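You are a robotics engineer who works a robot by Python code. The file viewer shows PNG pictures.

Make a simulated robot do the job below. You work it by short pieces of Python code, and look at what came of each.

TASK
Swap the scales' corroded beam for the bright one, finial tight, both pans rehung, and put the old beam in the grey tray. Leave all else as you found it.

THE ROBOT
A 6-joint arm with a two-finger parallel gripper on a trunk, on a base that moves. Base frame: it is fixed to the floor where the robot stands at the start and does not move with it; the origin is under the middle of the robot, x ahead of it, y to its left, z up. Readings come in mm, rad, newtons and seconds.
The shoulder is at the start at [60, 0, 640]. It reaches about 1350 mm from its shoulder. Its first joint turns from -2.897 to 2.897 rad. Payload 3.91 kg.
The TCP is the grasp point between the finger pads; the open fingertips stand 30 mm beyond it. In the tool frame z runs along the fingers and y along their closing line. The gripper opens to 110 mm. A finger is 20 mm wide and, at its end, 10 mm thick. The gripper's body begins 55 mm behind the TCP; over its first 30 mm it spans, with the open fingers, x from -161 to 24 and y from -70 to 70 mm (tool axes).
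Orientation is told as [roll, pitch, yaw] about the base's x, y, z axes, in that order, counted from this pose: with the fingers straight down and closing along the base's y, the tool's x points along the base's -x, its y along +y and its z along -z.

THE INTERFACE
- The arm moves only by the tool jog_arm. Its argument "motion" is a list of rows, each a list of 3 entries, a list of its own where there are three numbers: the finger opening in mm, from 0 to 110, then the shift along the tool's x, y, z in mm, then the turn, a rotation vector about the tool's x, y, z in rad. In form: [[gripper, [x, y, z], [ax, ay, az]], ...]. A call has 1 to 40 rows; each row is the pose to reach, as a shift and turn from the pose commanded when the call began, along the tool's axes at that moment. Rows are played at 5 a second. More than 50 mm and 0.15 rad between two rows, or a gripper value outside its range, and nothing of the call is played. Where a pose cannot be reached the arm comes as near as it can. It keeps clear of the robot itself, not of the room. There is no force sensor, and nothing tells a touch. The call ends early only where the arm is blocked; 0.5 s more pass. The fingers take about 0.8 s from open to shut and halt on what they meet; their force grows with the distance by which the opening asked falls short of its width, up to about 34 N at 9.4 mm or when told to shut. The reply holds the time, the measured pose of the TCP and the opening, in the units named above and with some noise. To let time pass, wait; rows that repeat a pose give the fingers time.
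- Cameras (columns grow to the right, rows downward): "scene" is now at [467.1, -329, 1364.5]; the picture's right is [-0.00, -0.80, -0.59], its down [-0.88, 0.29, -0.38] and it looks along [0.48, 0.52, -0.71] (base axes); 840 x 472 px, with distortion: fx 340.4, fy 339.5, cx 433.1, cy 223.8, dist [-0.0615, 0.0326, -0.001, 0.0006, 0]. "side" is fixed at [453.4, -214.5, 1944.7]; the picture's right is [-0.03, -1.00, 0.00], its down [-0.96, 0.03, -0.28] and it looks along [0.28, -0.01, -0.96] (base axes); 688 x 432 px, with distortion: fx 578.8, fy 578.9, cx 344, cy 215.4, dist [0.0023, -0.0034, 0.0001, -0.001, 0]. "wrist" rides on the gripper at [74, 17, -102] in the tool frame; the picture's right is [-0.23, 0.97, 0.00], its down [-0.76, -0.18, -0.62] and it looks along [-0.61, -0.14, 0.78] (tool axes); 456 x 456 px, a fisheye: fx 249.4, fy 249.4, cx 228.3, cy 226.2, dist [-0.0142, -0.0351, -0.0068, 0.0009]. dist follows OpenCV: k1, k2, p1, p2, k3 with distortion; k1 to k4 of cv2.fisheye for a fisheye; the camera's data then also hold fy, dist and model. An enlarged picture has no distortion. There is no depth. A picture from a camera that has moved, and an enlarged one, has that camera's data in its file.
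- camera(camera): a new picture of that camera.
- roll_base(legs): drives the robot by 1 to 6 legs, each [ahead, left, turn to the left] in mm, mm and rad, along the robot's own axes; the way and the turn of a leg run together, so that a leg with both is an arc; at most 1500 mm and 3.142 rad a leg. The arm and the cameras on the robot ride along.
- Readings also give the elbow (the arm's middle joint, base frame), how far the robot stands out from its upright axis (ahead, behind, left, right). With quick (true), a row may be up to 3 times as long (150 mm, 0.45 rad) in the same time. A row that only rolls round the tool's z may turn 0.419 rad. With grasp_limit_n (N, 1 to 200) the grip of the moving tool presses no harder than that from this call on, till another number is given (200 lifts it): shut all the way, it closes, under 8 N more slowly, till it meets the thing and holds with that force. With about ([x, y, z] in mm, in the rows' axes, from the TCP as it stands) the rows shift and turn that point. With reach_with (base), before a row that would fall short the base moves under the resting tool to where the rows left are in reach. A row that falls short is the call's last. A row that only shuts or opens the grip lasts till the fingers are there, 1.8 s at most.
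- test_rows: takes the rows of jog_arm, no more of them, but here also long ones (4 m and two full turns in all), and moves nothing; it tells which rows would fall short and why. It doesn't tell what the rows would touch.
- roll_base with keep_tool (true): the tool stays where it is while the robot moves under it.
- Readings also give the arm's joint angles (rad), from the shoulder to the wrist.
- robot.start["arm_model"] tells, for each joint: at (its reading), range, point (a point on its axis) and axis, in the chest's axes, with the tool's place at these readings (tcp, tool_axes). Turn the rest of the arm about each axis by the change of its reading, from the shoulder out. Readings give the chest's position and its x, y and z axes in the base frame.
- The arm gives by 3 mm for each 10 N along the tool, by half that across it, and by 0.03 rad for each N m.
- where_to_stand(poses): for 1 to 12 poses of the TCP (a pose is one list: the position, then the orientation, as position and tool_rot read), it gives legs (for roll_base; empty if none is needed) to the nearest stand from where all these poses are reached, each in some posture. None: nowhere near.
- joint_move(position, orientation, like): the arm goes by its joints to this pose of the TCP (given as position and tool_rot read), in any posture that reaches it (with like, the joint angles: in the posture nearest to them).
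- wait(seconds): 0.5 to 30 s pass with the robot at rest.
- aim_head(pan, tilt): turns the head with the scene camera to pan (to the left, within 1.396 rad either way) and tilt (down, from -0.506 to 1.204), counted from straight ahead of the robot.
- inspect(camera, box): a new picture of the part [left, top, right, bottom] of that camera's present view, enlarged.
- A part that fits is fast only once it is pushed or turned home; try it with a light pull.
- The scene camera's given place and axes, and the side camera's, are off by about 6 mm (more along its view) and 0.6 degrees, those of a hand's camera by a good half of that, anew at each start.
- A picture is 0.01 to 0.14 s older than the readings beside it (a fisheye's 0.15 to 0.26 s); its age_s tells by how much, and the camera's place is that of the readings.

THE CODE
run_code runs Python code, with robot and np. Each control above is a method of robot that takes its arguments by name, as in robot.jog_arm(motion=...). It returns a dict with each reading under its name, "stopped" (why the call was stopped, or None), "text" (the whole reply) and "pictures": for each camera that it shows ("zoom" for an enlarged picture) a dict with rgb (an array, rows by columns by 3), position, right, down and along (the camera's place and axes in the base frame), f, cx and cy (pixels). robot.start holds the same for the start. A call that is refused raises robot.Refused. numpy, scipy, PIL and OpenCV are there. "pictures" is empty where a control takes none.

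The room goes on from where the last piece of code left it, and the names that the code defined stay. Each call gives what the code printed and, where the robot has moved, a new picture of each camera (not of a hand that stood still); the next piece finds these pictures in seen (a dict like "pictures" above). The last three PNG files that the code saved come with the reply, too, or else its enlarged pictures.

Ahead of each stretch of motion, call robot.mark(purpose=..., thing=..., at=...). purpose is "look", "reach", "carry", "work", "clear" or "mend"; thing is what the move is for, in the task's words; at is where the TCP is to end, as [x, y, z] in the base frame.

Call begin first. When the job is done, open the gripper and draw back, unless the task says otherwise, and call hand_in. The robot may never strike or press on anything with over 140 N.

Request:
begin()

```text
The code runs in /workdir/runs/start0.
time_s: 0.0
position: [314.3, -371.9, 1291.7]
tool_rot: [0.003, 0.003, 0.002]
finger_gap: 109.8
joint angles: [0.974, -0.133, 0.0, 1.283, 0.0, 1.991, -0.974]
elbow: [42.6, 27.6, 1233.2]
robot x, y, heading: [1.4, -1.8, -0.001]
stands out: [477.0, 305.0, 305.0, 442.0]
chest position: [61.6, -1.3, 639.7]
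chest axes: [[1.0, 0.0, -0.0016], [0.0, 1.0, 0.001], [0.0016, -0.001, 1.0]]
head pan, tilt: [0.635, -0.499]
at 0 s; pictures: scene, wrist, side
```

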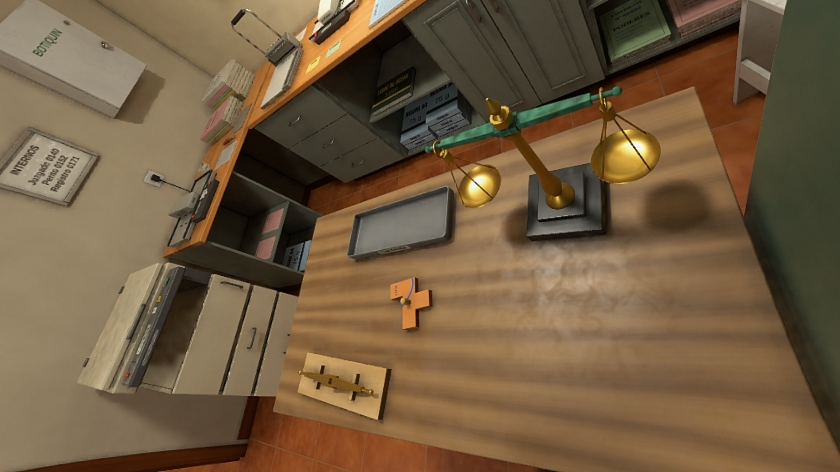

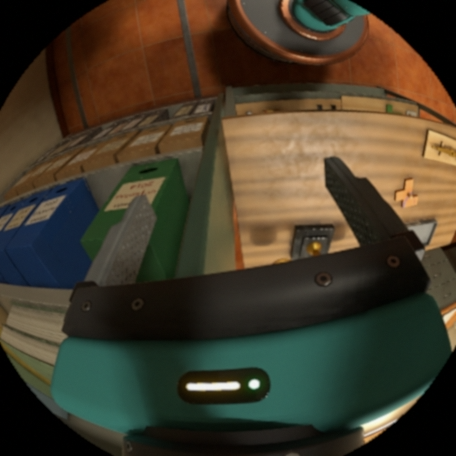

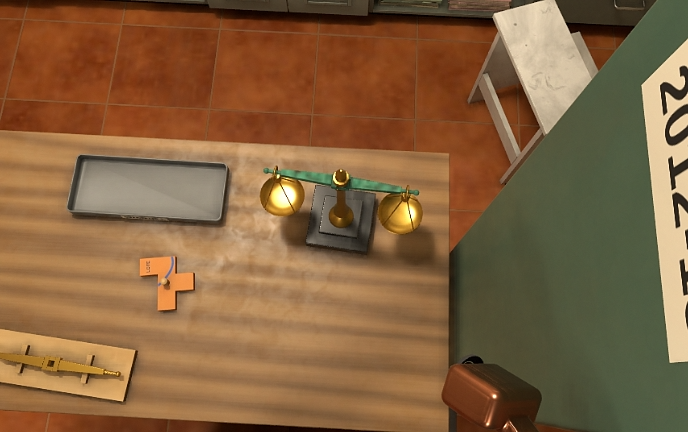

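```python
import json
print({k:(v if k not in('pictures',) else None) for k,v in robot.start.items()})
for k,p in robot.start['pictures'].items():
    print(k,{a:b for a,b in p.items() if a!='rgb'})
r=robot.inspect(camera='scene',box=[410,60,690,250])
print(r['text'])
print({a:b for a,b in r['pictures']['zoom'].items() if a!='rgb'})
```

```text
{'stopped': None, 'text': 'time_s: 0.0\nposition: [314.3, -371.9, 1291.7]\ntool_rot: [0.003, 0.003, 0.002]\nfinger_gap: 109.8\njoint angles: [0.974, -0.133, 0.0, 1.283, 0.0, 1.991, -0.974]\nelbow: [42.6, 27.6, 1233.2]\nrobot x, y, heading: [1.4, -1.8, -0.001]\nstands out: [477.0, 305.0, 305.0, 442.0]\nchest position: [61.6, -1.3, 639.7]\nchest axes: [[1.0, 0.0, -0.0016], [0.0, 1.0, 0.001], [0.0016, -0.001, 1.0]]\nhead pan, tilt: [0.635, -0.499]', 'time_s': 0.0, 'position': [314.3, -371.9, 1291.7], 'tool_rot': [0.003, 0.003, 0.002], 'finger_gap': 109.8, 'joint angles': [0.974, -0.133, 0.0, 1.283, 0.0, 1.991, -0.974], 'elbow': [42.6, 27.6, 1233.2], 'robot x, y, heading': [1.4, -1.8, -0.001], 'stands out': [477.0, 305.0, 305.0, 442.0], 'chest position': [61.6, -1.3, 639.7], 'chest axes': [[1.0, 0.0, -0.0016], [0.0, 1.0, 0.001], [0.0016, -0.001, 1.0]], 'head pan, tilt': [0.635, -0.499], 'pictures': None, 'arm_model': {'at': [0.97354, -0.13299, 0.0, 1.28369, 0.00052, 1.99055, -0.9732], 'range': [[-2.86234, 2.86234], [-1.46608, 2.05949], [0.0, 0.0], [0.03491, 2.56563], [-2.86234, 2.86234], [-2.00713, 2.00713], [-3.00197, 3.00197]], 'point': [[-0.8, 0.5, -149.4], [-1.0, 0.6, 0.6], [-14.6, 20.3, 176.9], [-20.4, 28.3, 594.3], [58.7, -88.2, 708.1], [249.5, -369.0, 860.5], [249.6, -369.0, 790.5]], 'axis': [[0.0016, -0.001, -1.0], [0.8269, 0.5623, 0.0008], [0.0, 0.0, 0.0], [0.8269, 0.5623, 0.0008], [0.5128, -0.7546, 0.4094], [0.8268, 0.5625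, 0.0013], [0.0022, -0.001, -1.0]], 'slides': [False, False, False, False, False, False, False], 'tcp': [249.9, -369.2, 655.5], 'tool_axes': [[-1.0, 0.0001, -0.0022], [0.0001, 1.0, -0.001], [0.0022, -0.001, -1.0]]}}
scene {'position': array([ 467.1, -329. , 1364.5]), 'right': array([-7.000e-04, -8.039e-01, -5.948e-01]), 'down': array([-0.8779,  0.2853, -0.3845]), 'along': array([ 0.4788,  0.5219, -0.706 ]), 'f': 340.4, 'cx': 433.1, 'cy': 223.8, 'fy': 339.5, 'dist': array([-0.0615,  0.0326, -0.001 ,  0.0006,  0.    ]), 'model': 'radial', 'age_s': 0.047}
wrist {'position': array([ 239. , -355.1, 1394.8]), 'right': array([ 2.257e-01,  9.742e-01, -8.000e-04]), 'down': array([ 0.7628, -0.1762,  0.6221]), 'along': array([ 0.6059, -0.1411, -0.7829]), 'f': 249.4, 'cx': 228.3, 'cy': 226.2, 'fy': 249.4, 'dist': array([-0.0142, -0.0351, -0.0068,  0.0009]), 'model': 'fisheye', 'age_s': 0.182}
side {'position': array([ 453.4, -214.5, 1944.7]), 'right': array([-0.031 , -0.9995,  0.    ]), 'down': array([-0.9587,  0.0297, -0.283 ]), 'along': array([ 0.2829, -0.0088, -0.9591]), 'f': 578.8, 'cx': 344.0, 'cy': 215.4, 'fy': 578.9, 'dist': array([ 0.0023, -0.0034,  0.0001, -0.001 ,  0.    ]), 'model': 'radial', 'age_s': 0.05}
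2.43 times; it has an f, cx and cy of its own
{'position': array([ 467.1, -329. , 1364.5]), 'right': array([-7.000e-04, -8.039e-01, -5.948e-01]), 'down': array([-0.8779,  0.2853, -0.3845]), 'along': array([ 0.4788,  0.5219, -0.706 ]), 'f': 825.6, 'cx': 128.5, 'cy': 408.6, 'age_s': 0.047}
at 0 s; pictures: 002_zoom.png
```

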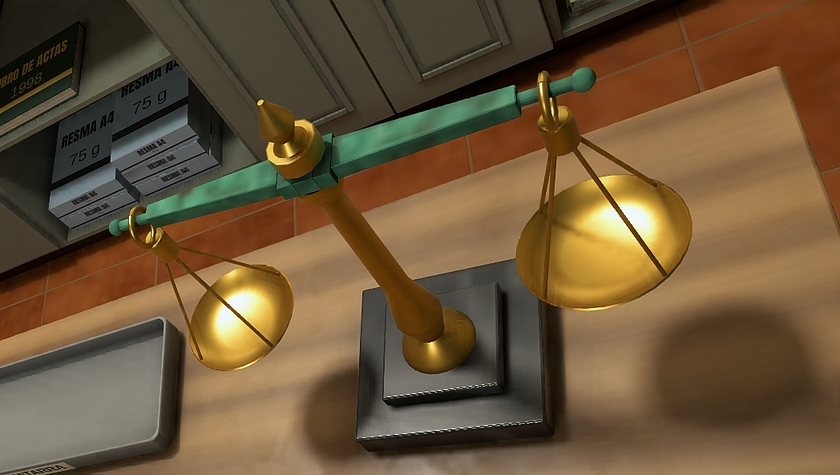

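```python
import cv2, os
from PIL import Image
Z={}
def zoom(cam,box,name=None):
    r=robot.inspect(camera=cam,box=box)
    p=r['pictures']['zoom']
    if name:
        Z[name]=p
    return p
a=zoom('scene',[460,85,550,160],'s_fin')
b=zoom('scene',[570,75,670,190],'s_rp')
c=zoom('scene',[415,125,510,215],'s_lp')
for k in Z: print(k,Z[k]['rgb'].shape,Z[k]['f'],Z[k]['cx'],Z[k]['cy'])
```

```text
s_fin (475, 840, 3) 2099.8 -28.9 869.8
s_rp (475, 840, 3) 1360.5 -341.7 610.9
s_lp (475, 840, 3) 1775.5 265.3 520.2
at 0 s; pictures: 003_zoom.png, 004_zoom.png, 005_zoom.png
```

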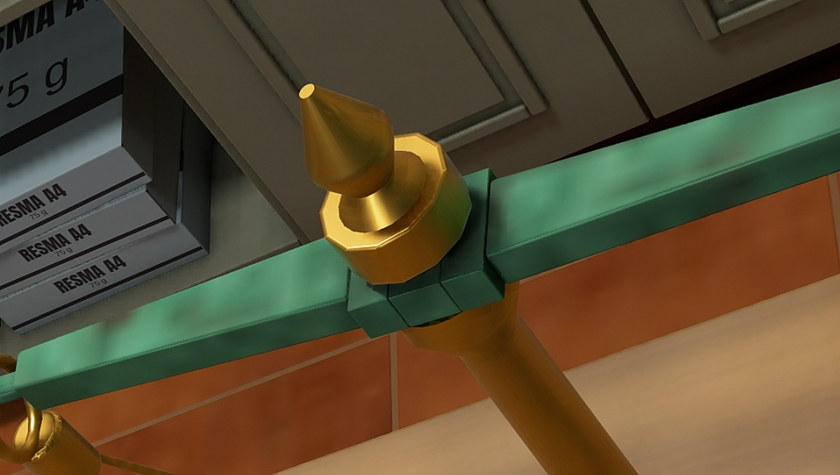

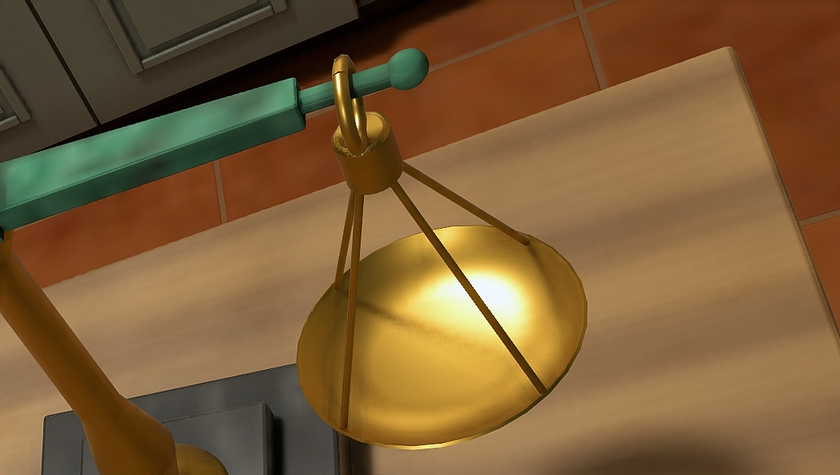

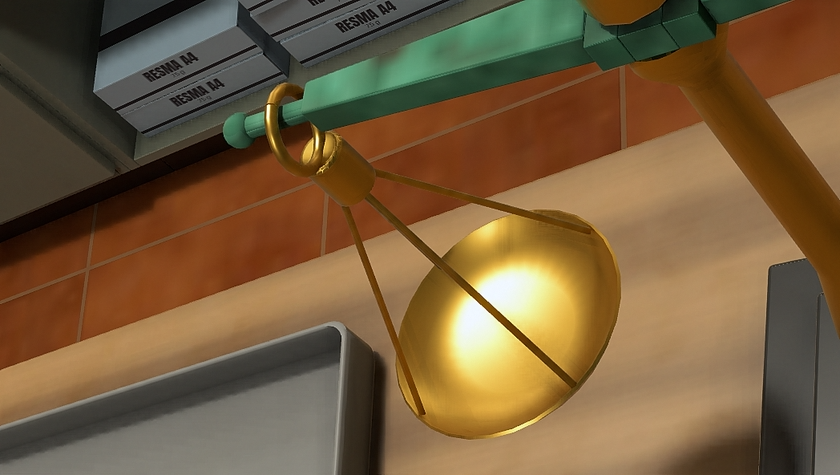

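```python
a=zoom('scene',[285,340,405,430],'s_nb')
b=zoom('scene',[370,265,450,340],'s_or')
c=zoom('scene',[335,175,470,275],'s_tray')
for k in Z: print(k,Z[k]['rgb'].shape,Z[k]['f'],Z[k]['cx'],Z[k]['cy'])
```

```text
s_fin (475, 840, 3) 2099.8 -28.9 869.8
s_rp (475, 840, 3) 1360.5 -341.7 610.9
s_lp (475, 840, 3) 1775.5 265.3 520.2
s_nb (475, 840, 3) 1696.9 870.4 -585.8
s_or (475, 840, 3) 2114.3 565.0 -257.0
s_tray (475, 840, 3) 1600.9 565.3 231.1
at 0 s; pictures: 006_zoom.png, 007_zoom.png, 008_zoom.png
```

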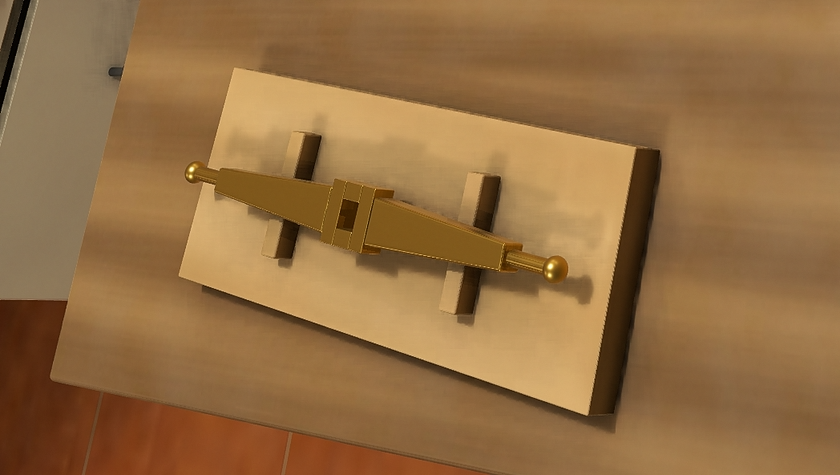

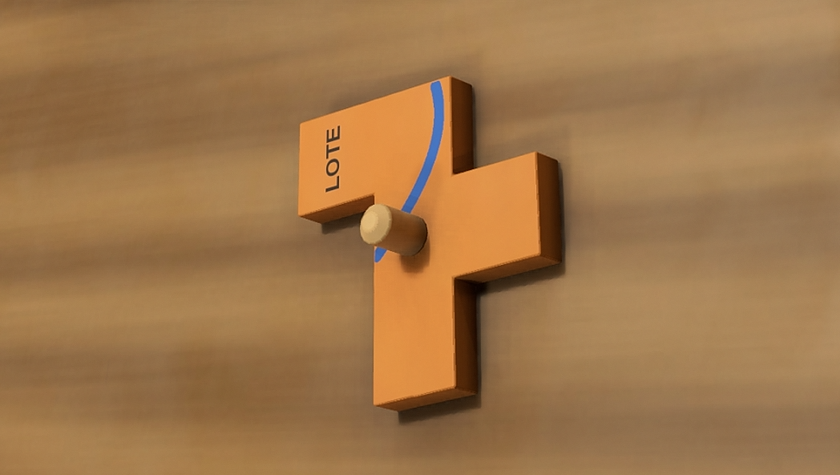

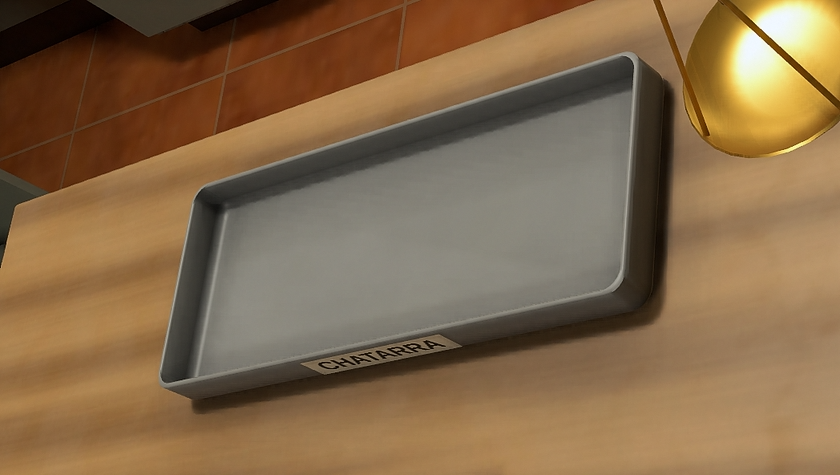

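```python
a=zoom('side',[250,145,435,261],'d_sc')
b=zoom('side',[0,320,150,414],'d_nb')
c=zoom('side',[50,140,250,320],'d_tray')
for k in Z: print(k,Z[k]['rgb'].shape,Z[k]['f'],Z[k]['cx'],Z[k]['cy'])
```

```text
s_fin (475, 840, 3) 2099.8 -28.9 869.8
s_rp (475, 840, 3) 1360.5 -341.7 610.9
s_lp (475, 840, 3) 1775.5 265.3 520.2
s_nb (475, 840, 3) 1696.9 870.4 -585.8
s_or (475, 840, 3) 2114.3 565.0 -257.0
s_tray (475, 840, 3) 1600.9 565.3 231.1
d_sc (433, 688, 3) 2153.2 349.3 262.7
d_nb (433, 688, 3) 2662.3 1578.6 -479.6
d_tray (433, 688, 3) 1393.4 810.1 181.4
at 0 s; pictures: 009_zoom.png, 010_zoom.png, 011_zoom.png
```

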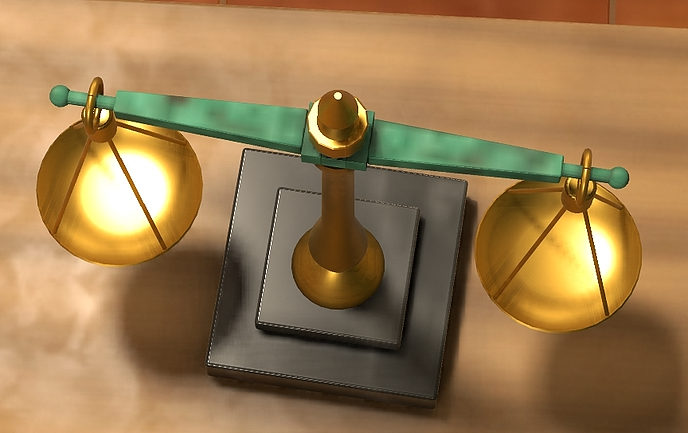

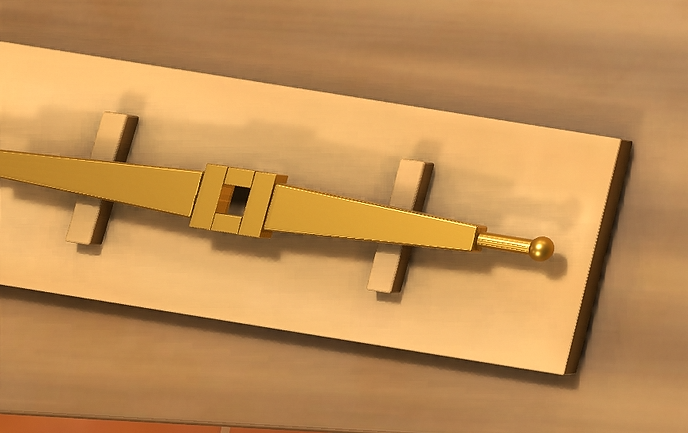

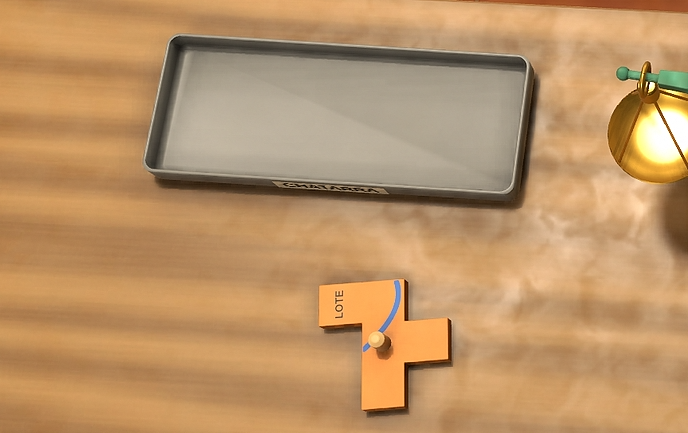

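```python
def ray(p,uv):
    u,v=uv
    fy=p.get('fy',p['f'])
    if 'dist' in p and p.get('model')=='fisheye':
        K=np.array([[p['f'],0,p['cx']],[0,fy,p['cy']],[0,0,1.]])
        xd=(u-p['cx'])/p['f']; yd=(v-p['cy'])/fy
        rd=np.hypot(xd,yd); th=rd; k=p['dist']
        for _ in range(30):
            f=th*(1+k[0]*th**2+k[1]*th**4+k[2]*th**6+k[3]*th**8)-rd
            df=1+3*k[0]*th**2+5*k[1]*th**4+7*k[2]*th**6+9*k[3]*th**8
            th-=f/df
        s=np.sin(th)/max(rd,1e-9)
        d=np.array([xd*s,yd*s,np.cos(th)])
    elif 'dist' in p:
        K=np.array([[p['f'],0,p['cx']],[0,fy,p['cy']],[0,0,1.]])
        x=cv2.undistortPoints(np.array([[[u,v]]],float),K,np.array(p['dist']))[0,0]
        d=np.array([x[0],x[1],1.])
    else:
        d=np.array([(u-p['cx'])/p['f'],(v-p['cy'])/fy,1.])
    w=d[0]*np.array(p['right'])+d[1]*np.array(p['down'])+d[2]*np.array(p['along'])
    return np.array(p['position'],float),w/np.linalg.norm(w)
def proj(p,X):
    X=np.array(X,float)-p['position']
    x,y,z=X@p['right'],X@p['down'],X@p['along']
    fy=p.get('fy',p['f'])
    if 'dist' in p and p.get('model')=='fisheye':
        r=np.hypot(x,y); th=np.arctan2(r,z); k=p['dist']
        rd=th*(1+k[0]*th**2+k[1]*th**4+k[2]*th**6+k[3]*th**8)
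        return np.array([p['cx']+p['f']*rd*x/r,p['cy']+fy*rd*y/r])
    x/=z;y/=z
    if 'dist' in p:
        k1,k2,p1,p2,k3=p['dist']; r2=x*x+y*y; g=1+k1*r2+k2*r2*r2+k3*r2**3
        x,y=x*g+2*p1*x*y+p2*(r2+2*x*x), y*g+p1*(r2+2*y*y)+2*p2*x*y
    return np.array([p['cx']+p['f']*x,p['cy']+fy*y])
def tri(obs):
    A=np.zeros((3,3));b=np.zeros(3);rs=[]
    for p,uv in obs:
        if isinstance(p,str): p=Z[p]
        o,d=ray(p,uv);rs.append((o,d))
        M=np.eye(3)-np.outer(d,d);A+=M;b+=M@o
    X=np.linalg.solve(A,b)
    return X,[round(float(np.linalg.norm(np.cross(X-o,d))),1) for o,d in rs]
def onz(p,uv,z):
    if isinstance(p,str): p=Z[p]
    o,d=ray(p,uv); return o+d*(z-o[2])/d[2]
np.set_printoptions(precision=1,suppress=True)
Z['scene0']=robot.start['pictures']['scene'];Z['side0']=robot.start['pictures']['side'];Z['wrist0']=robot.start['pictures']['wrist']
F={'fin_tip':[('s_fin',(307,91)),('d_sc',(338,96))],
'rball':[('s_rp',(408,68)),('d_sc',(618,178))],
'lball':[('s_lp',(239,131)),('d_sc',(60,96))],
'nb_rball':[('s_nb',(555,268)),('d_nb',(541,248))],
'nb_hole':[('s_nb',(347,214)),('d_nb',(232,200))],
'board_fr':[('s_nb',(636,147)),('d_nb',(620,139))],
'board_nr':[('s_nb',(589,414)),('d_nb',(565,374))],
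'table_fr':[('s_rp',(729,46)),('side0',(449,153))],
'peg':[('s_or',(375,224)),('d_tray',(376,340))],
'or1':[('s_or',(374,404)),('d_tray',(361,409))],
'or2':[('s_or',(300,123)),('d_tray',(319,285))],
'tray_fr':[('s_tray',(634,55)),('d_tray',(528,58))],
'tray_nl':[('s_tray',(161,384)),('d_tray',(146,171))],
'tray_fl':[('s_tray',(199,190)),('d_tray',(171,37))],
'tray_nr':[('s_tray',(620,288)),('d_tray',(512,191))],
}
for k,o in F.items(): print(k,*tri(o))
```

```text
fin_tip [ 769.5 -220.2 1116.6] [0.7, 0.7]
rball [ 746.8 -340.  1067.1] [0.8, 0.8]
lball [ 792.4  -99.7 1066.9] [0.8, 0.8]
nb_rball [489.4 192.6 859.5] [1.5, 1.5]
nb_hole [511.6 313.7 864.3] [1.8, 1.8]
board_fr [531.5 170.2 843.2] [1.5, 1.5]
board_nr [441.6 185.6 843.2] [1.5, 1.5]
table_fr [ 909.8 -447.9  831.4] [1.5, 1.5]
peg [655.3 119.4 861.4] [1.6, 1.6]
or1 [604.3 134.6 841. ] [1.3, 1.3]
or2 [705.1 173.9 842.2] [1.4, 1.4]
tray_fr [889.6   7.1 857.3] [1.0, 1.0]
tray_nl [802.4 315.4 857.6] [2.9, 2.9]
tray_fl [920.6 307.5 855. ] [2.9, 2.9]
tray_nr [774.2  17.7 856.2] [0.4, 0.4]
at 0 s; pictures: none, as the robot has not moved
```

```python
def up(p,box=None,s=2,name='u.png',pts=None):
    im=p['rgb'] if not isinstance(p,str) else Z[p]['rgb']
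    im=np.ascontiguousarray(im)
    if box is None: box=[0,0,im.shape[1],im.shape[0]]
    c=im[box[1]:box[3],box[0]:box[2]]
    c=cv2.resize(c,None,fx=s,fy=s,interpolation=cv2.INTER_CUBIC)
    if pts is not None:
        for q in pts:
            cv2.circle(c,(int(round((q[0]-box[0]+.5)*s-.5)),int(round((q[1]-box[1]+.5)*s-.5))),2,(255,0,0),-1)
    Image.fromarray(c).save(name)
a=zoom('scene',[570,75,660,150],'s_rr')
b=zoom('side',[375,175,435,240],'d_rp')
c=zoom('side',[250,155,310,222],'d_lp')
for k in ['s_rr','d_rp','d_lp']: print(k,Z[k]['rgb'].shape,Z[k]['f'],Z[k]['cx'],Z[k]['cy'])
```

```text
s_rr (475, 840, 3) 2069.1 -707.4 928.6
d_rp (433, 688, 3) 3857.2 -62.7 269.4
d_lp (433, 688, 3) 3741.2 757.3 390.4
at 0 s; pictures: 012_zoom.png, 013_zoom.png, 014_zoom.png
```

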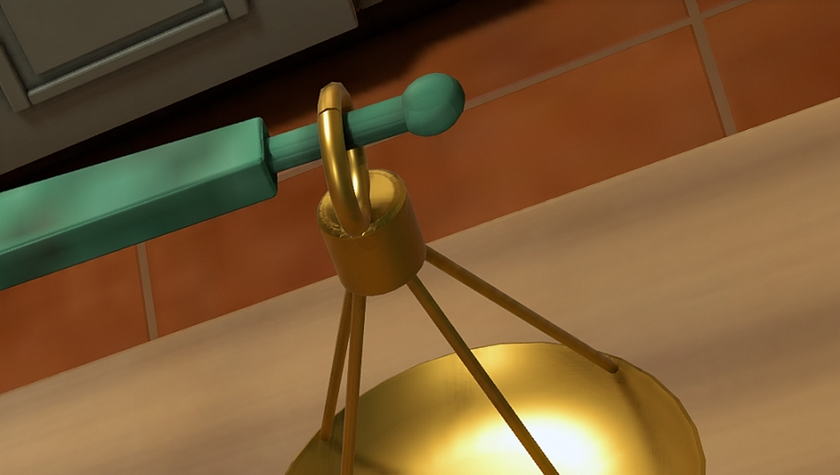

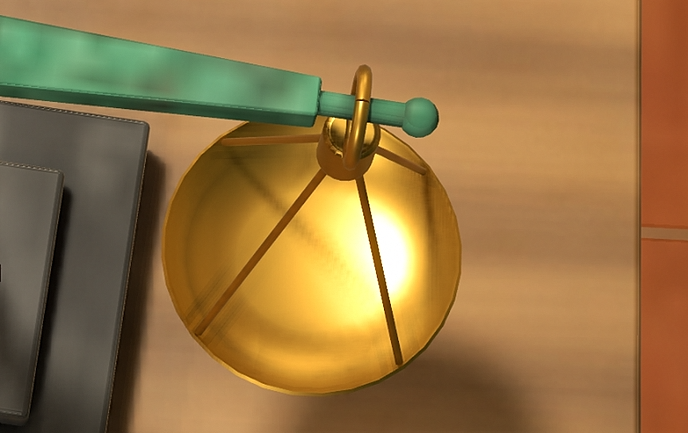

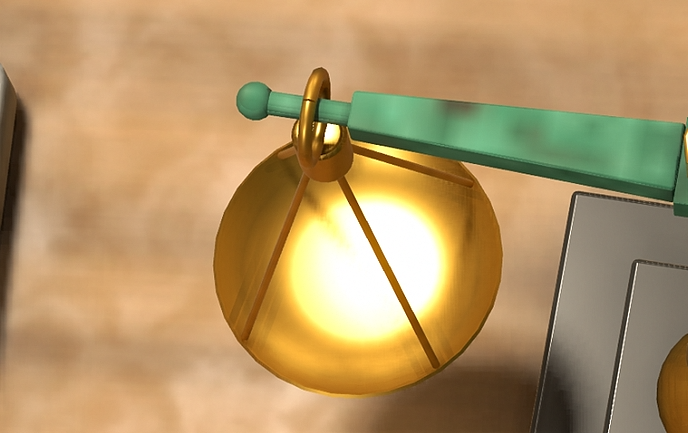

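```python
a=zoom('side',[400,300,610,432],'d_head')
b=zoom('wrist',[200,60,456,316],'w_tab')
c=zoom('side',[310,160,375,200],'d_fin')
```

```text
at 0 s; pictures: 015_zoom.png, 016_zoom.png, 017_zoom.png
```

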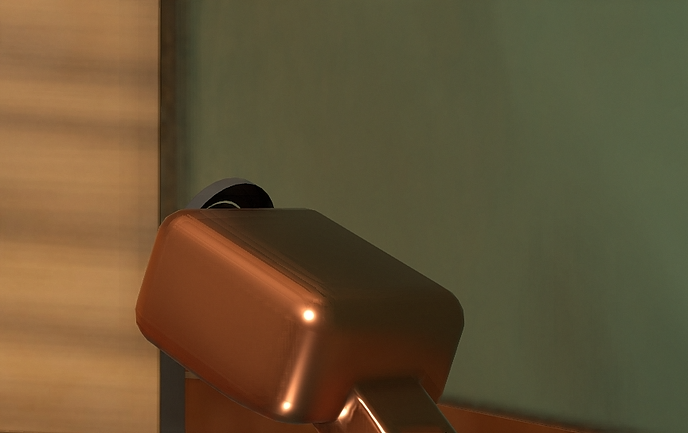

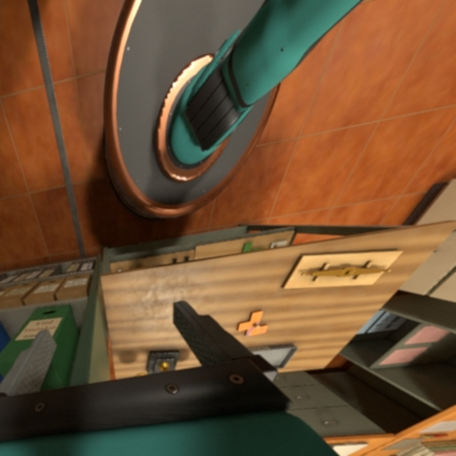

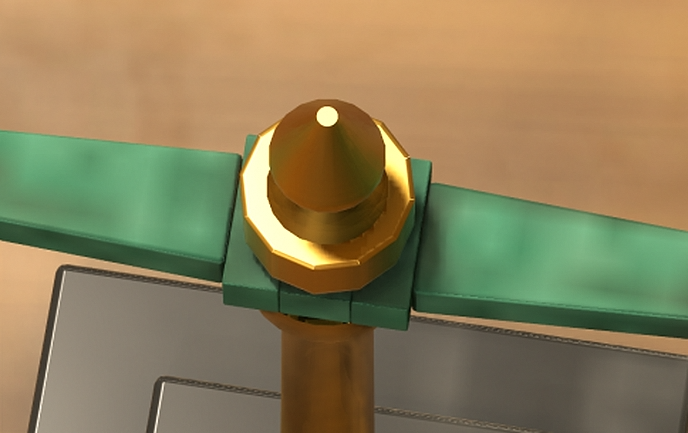

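```python
F={'fin_tip':[('s_fin',(307,91)),('d_fin',(327,116))],
'rball':[('s_rr',(433,104)),('d_rp',(420,117))],
'lball':[('s_lp',(239,131)),('d_lp',(255,101))],
'rod1':[('s_rp',(546,391)),('d_rp',(399,364))],
'rod2':[('s_rp',(344,430)),('d_rp',(199,334))],
'rod3':[('s_rp',(527,241)),('d_rp',(425,172))],
'rod4':[('s_rp',(338,287)),('d_rp',(222,142))],
'lrod1':[('s_lp',(574,386)),('d_lp',(436,366))],
'lrod2':[('s_lp',(422,413)),('d_lp',(245,339))],
'lrod3':[('s_lp',(590,231)),('d_lp',(472,184))],
'ringtopR':[('s_rr',(331,108)),('d_rp',(362,100))],
'hub_top_nr':[('s_fin',(484,257)),('d_fin',(409,310))],
'hub_bot_nr':[('s_fin',(503,299)),('d_fin',(407,330))],
'hub_top_nl':[('s_fin',(348,308)),('d_fin',(223,285))],
'hub_bot_nl':[('s_fin',(371,338)),('d_fin',(223,304))],
'hub_top_fr':[('s_fin',(491,168)),('d_fin',(432,161))],
'end_top_nr':[('s_rr',(263,162)),('d_rp',(315,116))],
'end_top_fr':[('s_rr',(261,118)),('d_rp',(320,77))],
}
for k,o in F.items(): print(k,*tri(o))
# shelf panel & table edges
for uv in [(449,153),(449,250),(449,360),(0,131),(0,411),(340,424)]:
    print(uv,onz('side0',uv,831))
for uv in [(694,87),(840,470),(275,411),(319,216),(760,265)]:
    print(uv,onz('scene0',uv,831))
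```

```text
fin_tip [ 769.6 -220.2 1116.4] [0.7, 0.7]
rball [ 747.1 -340.2 1066.6] [0.6, 0.6]
lball [ 792.2  -99.8 1067. ] [0.8, 0.8]
rod1 [ 717.9 -347.6  946.5] [1.2, 1.2]
rod2 [ 728.2 -293.9  945.3] [0.5, 0.5]
rod3 [ 770.9 -357.5  948.5] [0.8, 0.8]
rod4 [ 782.5 -303.7  945.5] [1.4, 1.4]
lrod1 [ 758.6 -135.   946.1] [1.0, 1.0]
lrod2 [768.1 -81.9 946.9] [1.2, 1.2]
lrod3 [ 811.9 -145.7  946.4] [1.0, 1.0]
ringtopR [ 749.9 -326.2 1072.6] [1.0, 1.0]
hub_top_nr [ 754.7 -232.6 1074.2] [1.5, 1.5]
hub_bot_nr [ 755.3 -231.6 1061.8] [0.6, 0.6]
hub_top_nl [ 760.  -204.3 1072.4] [1.0, 1.0]
hub_bot_nl [ 760.6 -203.9 1061.6] [0.9, 0.9]
hub_top_fr [ 779.2 -236.3 1071.1] [0.8, 0.8]
end_top_nr [ 746.7 -314.6 1071. ] [0.8, 0.8]
end_top_fr [ 756.7 -316.4 1070.7] [0.7, 0.7]
(449, 153) [ 909.9 -446.5  831. ]
(449, 250) [ 704.4 -429.5  831. ]
(449, 360) [ 494.3 -412.2  831. ]
(0, 131) [988.3 488.8 831. ]
(0, 411) [430.1 412.7 831. ]
(340, 424) [ 388.1 -205.4  831. ]
(694, 87) [ 909.  -449.1  831. ]
(840, 470) [ 417.2 -400.9  831. ]
(275, 411) [452.  560.3 831. ]
(319, 216) [1003.7  516.7  831. ]
(760, 265) [ 613.3 -422.8  831. ]
at 0 s; pictures: none, as the robot has not moved
```

```python
def vline(obs):
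    A=[];b=[]
    for p,uv in obs:
        o,d=ray(Z[p],uv); n=np.array([-d[1],d[0]]);n/=np.linalg.norm(n);A.append(n);b.append(n@o[:2]); print(p,uv,o[:2],np.degrees(np.arctan2(d[1],d[0])))
    return np.linalg.lstsq(np.array(A),np.array(b),rcond=None)[0]
print(vline([('side0',(452,250)),('side0',(655,0)),('scene0',(746,213)),('scene0',(786,0))]))
a=zoom('scene',[600,0,840,472],'s_shelf')
b=zoom('side',[420,0,688,432],'d_shelf')
c=zoom('wrist',[100,60,300,290],'w_shelf')
```

```text
side0 (452, 250) [ 453.4 -214.5] -41.37567976535005
side0 (655, 0) [ 453.4 -214.5] -41.825897252885696
scene0 (746, 213) [ 467.1 -329. ] -25.994359442092648
scene0 (786, 0) [ 467.1 -329. ] -25.757878049961143
[ 721.  -452.1]
at 0 s; pictures: 018_zoom.png, 019_zoom.png, 020_zoom.png
```

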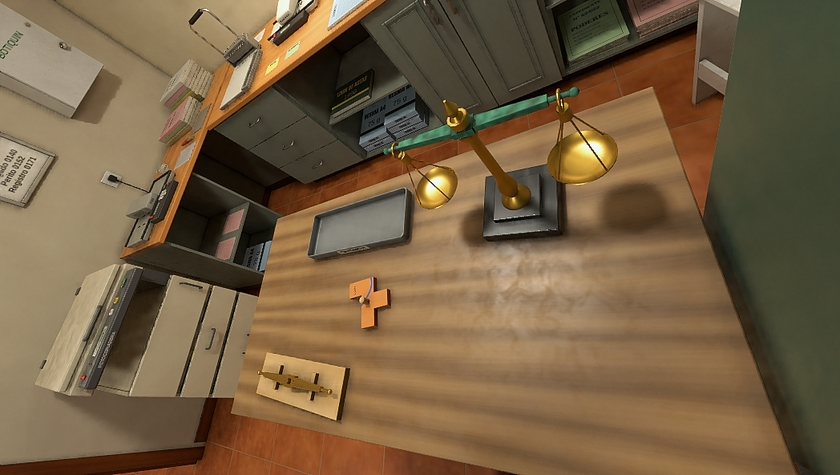

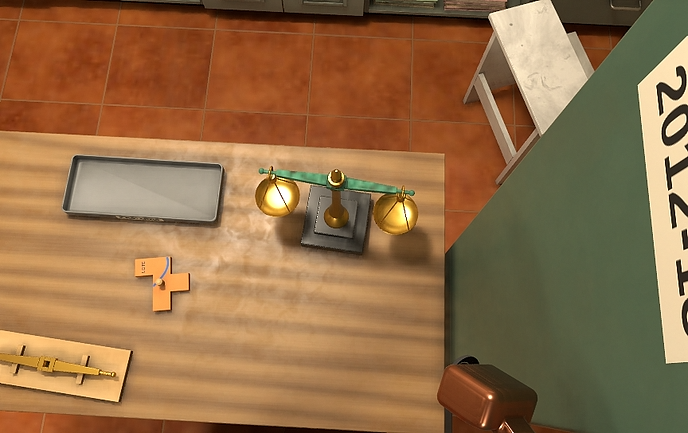

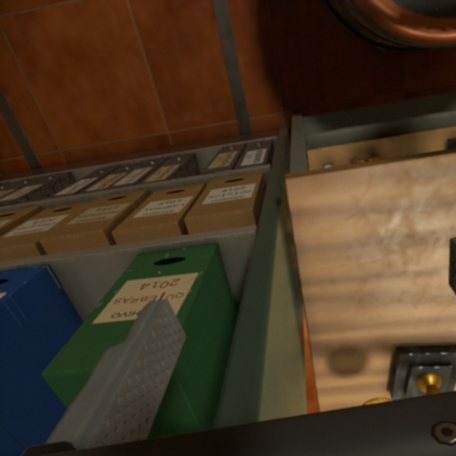

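```python
from scipy.spatial.transform import Rotation as Rot
from scipy.optimize import least_squares
def circ(c,r,n=(0,0,1),N=48):
    n=np.array(n,float);n/=np.linalg.norm(n)
    a=np.cross(n,[0.3,0.9,0.1]);a/=np.linalg.norm(a);b=np.cross(n,a)
    return [np.array(c)+r*(np.cos(t)*a+np.sin(t)*b) for t in np.linspace(0,2*np.pi,N,endpoint=False)]
def over(p,P,name,box=None,s=2):
    if isinstance(p,str): p=Z[p]
    up(p,box,s,name,[proj(p,X) for X in P])
eb=np.array([792.2-747.1,-99.8+340.2,0]);eb/=np.linalg.norm(eb); print(eb*1000, np.degrees(np.arctan2(eb[0],eb[1])))
def panmodel(x,y,zr,e=eb):
    P=circ([x,y,zr],11.2,e)+circ([x,y,zr-11.5],7,N=30)+circ([x,y,zr-28],7,N=30)+circ([x,y,zr-114],39.5,N=80)
    return P
P=panmodel(749.9,-326,1060.7)
over('s_rr',P,'o1.png',[200,40,600,400],2)
over('d_rp',P,'o2.png',[150,40,500,420],2)
over('s_lp',panmodel(790.2,-113.8,1060.7),'o3.png',[200,40,650,460],2)
```

```text
[184.4 982.9   0. ] 10.625411187381035
at 0 s; pictures: o1.png, o2.png, o3.png
```

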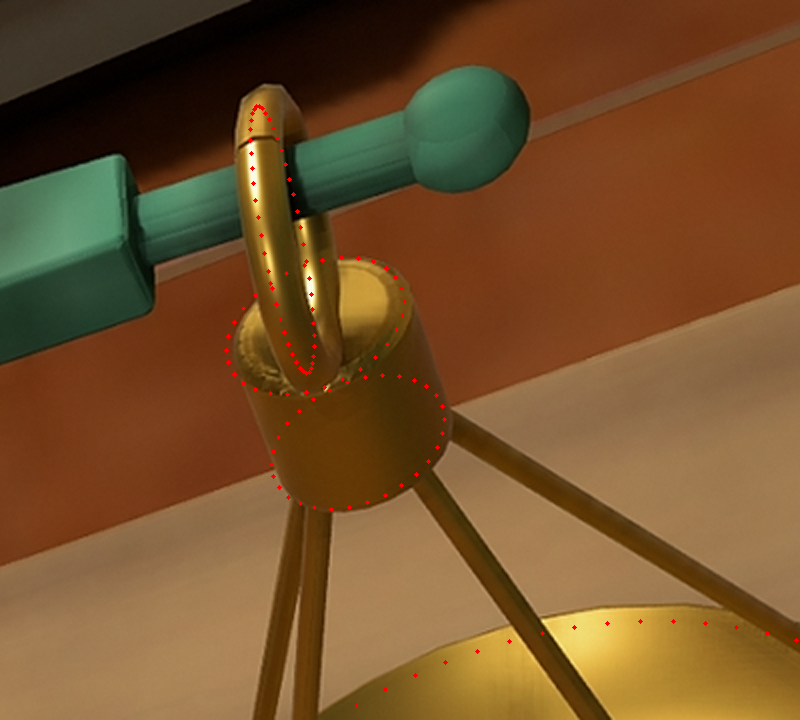

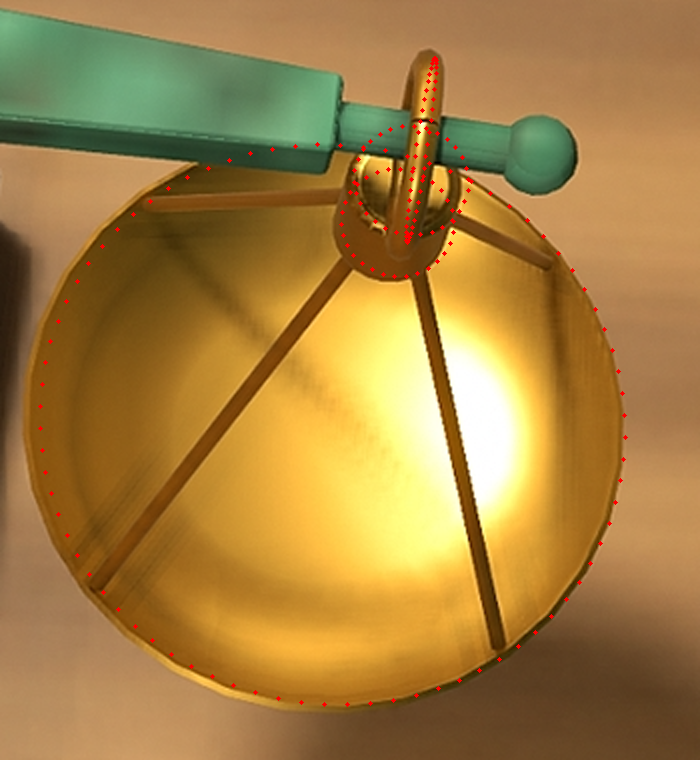

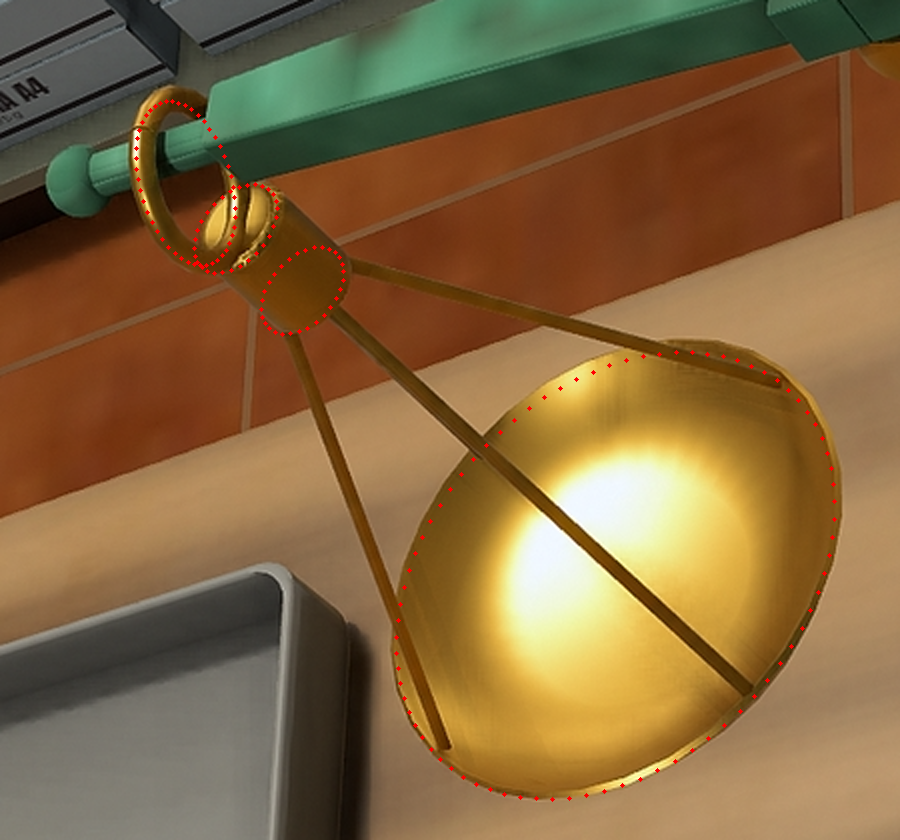

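```python
AM=robot.start['arm_model']
R0=np.diag([-1.,1,-1])
def Rof(rpy): return Rot.from_euler('xyz',rpy).as_matrix()@R0
def rpyof(R): return Rot.from_matrix(R@R0.T).as_euler('xyz')
def fk(q,chest=np.array([61.6,-1.3,639.7])):
    R=np.eye(3);t=np.zeros(3);pts=[]
    for i in range(7):
        ax=np.array(AM['axis'][i]);p=np.array(AM['point'][i])
        pts.append(R@p+t+chest)
        if i==2: continue
        Ri=Rot.from_rotvec(ax/np.linalg.norm(ax)*(q[i]-AM['at'][i])).as_matrix()
        t=t+R@(p-Ri@p);R=R@Ri
    return R@np.array(AM['tcp'])+t+chest, R@np.array(AM['tool_axes']).T, pts
def ik(p,R,q0):
    idx=[0,1,3,4,5,6]
    def f(x):
        q=np.zeros(7);q[idx]=x;pp,RR,_=fk(q)
        return np.r_[pp-p,300*Rot.from_matrix(RR@R.T).as_rotvec()]
    s=least_squares(f,np.array(q0)[idx]);q=np.zeros(7);q[idx]=s.x
    return q,s.cost
YB=-np.radians(10.6)
def Rfront(tilt,yaw=YB): # fingers toward +x(yaw), tilted down by tilt
    return Rot.from_euler('z',yaw).as_matrix()@Rot.from_euler('y',-(np.pi/2-tilt)).as_matrix()@R0
def Rdown(yaw): return Rot.from_euler('z',yaw).as_matrix()@R0
np.set_printoptions(precision=2,suppress=True)
print(Rfront(0.26))
q0=np.array(AM['at'])
for name,p,R,qq in [('rp',[735,-323,1043],Rfront(0.26),[.5,0,0,1.4,0.5,0.5,-.5]),('rp low',[680,-335,935],Rfront(0.26),[.5,0,0,1.4,0.5,0.5,-.5]),
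   ('lp',[775,-110,1043],Rfront(0.26),[.1,0,0,1.4,0.,0.5,0]),('lp low',[730,-80,935],Rfront(0.26),[.1,0,0,1.4,0.,0.5,0]),
   ('fin',[770,-220,1100],Rdown(0),q0),('beam',[770,-220,1085],Rdown(YB+np.pi/2),q0),('nb',[511,314,880],Rdown(YB+np.pi/2),q0),('tray',[846,160,870],Rdown(YB+np.pi/2),q0)]:
    q,c=ik(np.array(p),R,qq);_,_,pts=fk(q);print(name,q,round(c,2),'elbow',pts[3],'wrist',pts[5])
```

```text
[[-0.25  0.18  0.95]
 [ 0.05  0.98 -0.18]
 [-0.97  0.   -0.26]]
rp [ 0.54 -0.03  0.    1.94  1.75  0.35 -1.85] 0.0 elbow [  83.86  -14.52 1234.35] wrist [ 540.26 -286.58 1095.68]
rp low [ 0.61 -0.03  0.    2.15 -1.03 -0.49  0.86] 0.0 elbow [  83.49  -16.81 1234.3 ] wrist [ 485.31 -298.43  987.75]
lp [ 0.14 -0.09  0.    2.    0.5  -0.09 -0.48] 0.0 elbow [  54.29    0.68 1234.93] wrist [ 580.3   -73.53 1095.78]
lp low [ 0.09 -0.1   0.    2.22  0.31 -0.3  -0.27] 0.0 elbow [  46.89    1.09 1234.8 ] wrist [535.3  -43.52 987.78]
fin [ 0.3   0.27  0.    1.19  0.    1.68 -0.3 ] 0.0 elbow [ 255.36  -60.67 1198.96] wrist [ 770.08 -219.96 1305.  ]
beam [ 0.3   0.27  0.    1.22  0.    1.65 -1.69] 0.0 elbow [ 252.53  -59.82 1200.03] wrist [ 770.02 -220.01 1290.  ]
nb [-0.61 -0.04  0.    1.97  0.    1.21 -0.78] 0.0 elbow [  77.31   12.26 1234.59] wrist [ 511.01  314.06 1085.  ]
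tray [-0.2   0.38  0.    1.46  0.    1.3  -1.18] 0.0 elbow [ 316.8    52.29 1174.34] wrist [ 846.02  160.03 1075.  ]
at 0 s; pictures: none, as the robot has not moved
```

```python
LOG=[]
def rd(r):
    LOG.append({k:v for k,v in r.items() if k not in('pictures','text')})
    return r
robot.mark(purpose='reach',thing='left pan',at=[770,-110,1044])
r=rd(robot.roll_base(legs=[[0,250,0]]));print(r['text'])
for k,p in r['pictures'].items(): Z[k+'1']=p
r=rd(robot.aim_head(pan=0,tilt=0.55));print(r['text'])
for k,p in r['pictures'].items(): Z[k+'2']=p
p=Z['scene2'];Rm=Rof(r['tool_rot'])
print('cam in tool',Rm.T@(p['position']-r['position']),Rm.T@p['along'],Rm.T@p['right'])
```

```text
time_s: 1.9
position: [313.9, -124.0, 1292.1]
tool_rot: [0.003, 0.003, 0.002]
finger_gap: 109.8
joint angles: [0.974, -0.133, 0.0, 1.283, 0.0, 1.991, -0.974]
elbow: [44.4, 275.3, 1233.0]
robot x, y, heading: [-0.7, 246.5, -0.001]
stands out: [478.0, 305.0, 305.0, 443.0]
chest position: [61.0, 247.1, 638.9]
chest axes: [[1.0, -0.0002, -0.0017], [0.0002, 1.0, 0.0013], [0.0017, -0.0013, 1.0]]
head pan, tilt: [0.635, -0.499]
time_s: 3.6
position: [313.8, -123.5, 1292.4]
tool_rot: [0.003, 0.003, 0.002]
finger_gap: 109.8
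joint angles: [0.974, -0.133, 0.0, 1.283, 0.0, 1.991, -0.972]
elbow: [44.4, 275.3, 1233.0]
robot x, y, heading: [-0.7, 246.4, -0.001]
stands out: [425.0, 305.0, 305.0, 442.0]
chest position: [60.9, 247.2, 638.9]
chest axes: [[1.0, -0.0002, -0.0016], [0.0002, 1.0, 0.001], [0.0016, -0.001, 1.0]]
head pan, tilt: [0.017, 0.518]
Traceback (most recent call last):
  File "code12", line 11, in <module>
    p=Z['scene2'];Rm=Rof(r['tool_rot'])
      ~^^^^^^^^^^
KeyError: 'scene2'
at 4 s; pictures: scene, wrist, side
```

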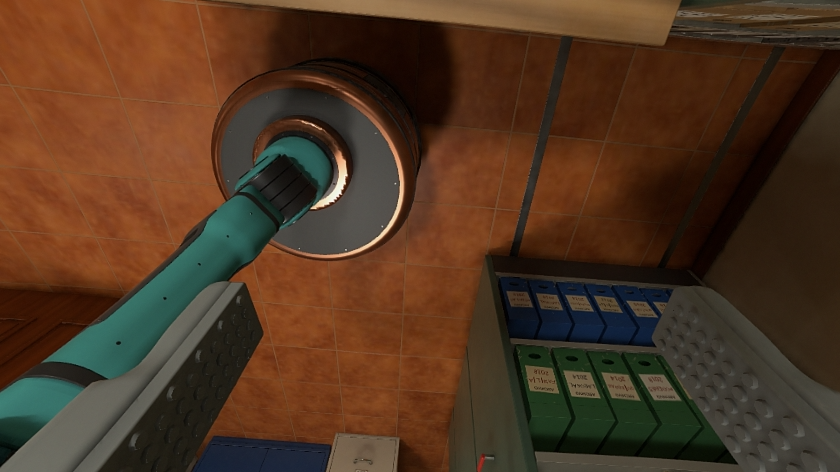

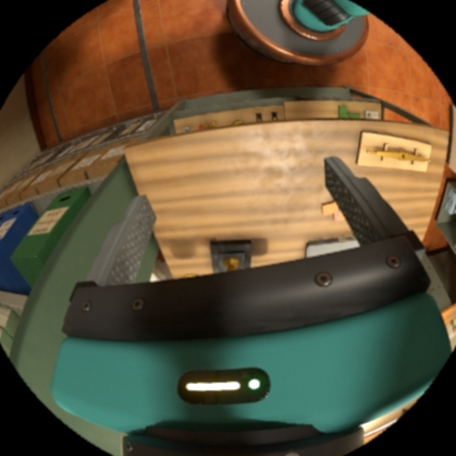

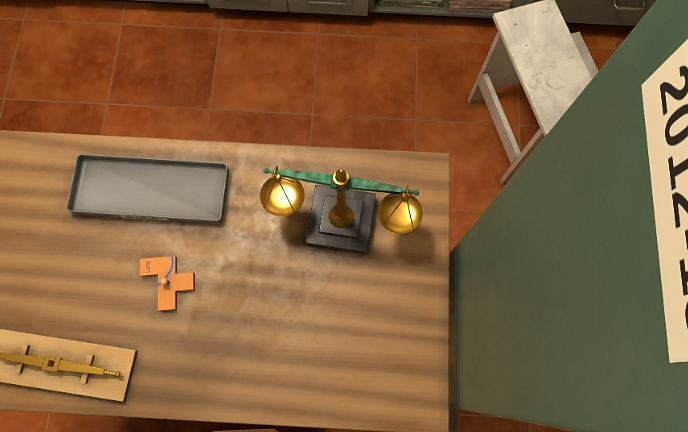

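```python
for k,p in seen.items(): Z[k+'2']=p
print([k for k in Z if k.endswith('1')])
Rm=Rof(r['tool_rot']);Pm=np.array(r['position'])
np.set_printoptions(precision=3,suppress=True)
for i in range(4):
    c=robot.camera(camera='scene');p=c['pictures']['scene']
    print(c['text'],[k for k in c]);print('cam in tool',Rm.T@(p['position']-Pm),Rm.T@p['along'],Rm.T@p['right'])
p=Z['wrist2'];print('wrist in tool',Rm.T@(p['position']-Pm),Rm.T@p['along'],Rm.T@p['right'])
p=Z['scene2']
P=[Pm+Rm@np.array([x,y,z]) for x in(-10,10) for y in(-55,55) for z in (30,15,0,-15,-30)]
over('scene2',P,'o1.png',None,1.5)
over('wrist2',P,'o2.png',None,2)
```

```text
[]
taken ['stopped', 'text', 'taken', 'pictures']
cam in tool [-59.698   0.484 -34.478] [0.495 0.015 0.869] [ 0.002 -1.     0.016]
taken ['stopped', 'text', 'taken', 'pictures']
cam in tool [-59.698   0.484 -34.478] [0.495 0.015 0.869] [ 0.002 -1.     0.016]
taken ['stopped', 'text', 'taken', 'pictures']
cam in tool [-59.698   0.484 -34.478] [0.495 0.015 0.869] [ 0.002 -1.     0.016]
taken ['stopped', 'text', 'taken', 'pictures']
cam in tool [-59.698   0.484 -34.478] [0.495 0.015 0.869] [ 0.002 -1.     0.016]
wrist in tool [  72.777   15.652 -102.336] [-0.608 -0.142  0.781] [-0.229  0.973 -0.001]
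at 4 s; pictures: o1.png, o2.png
```

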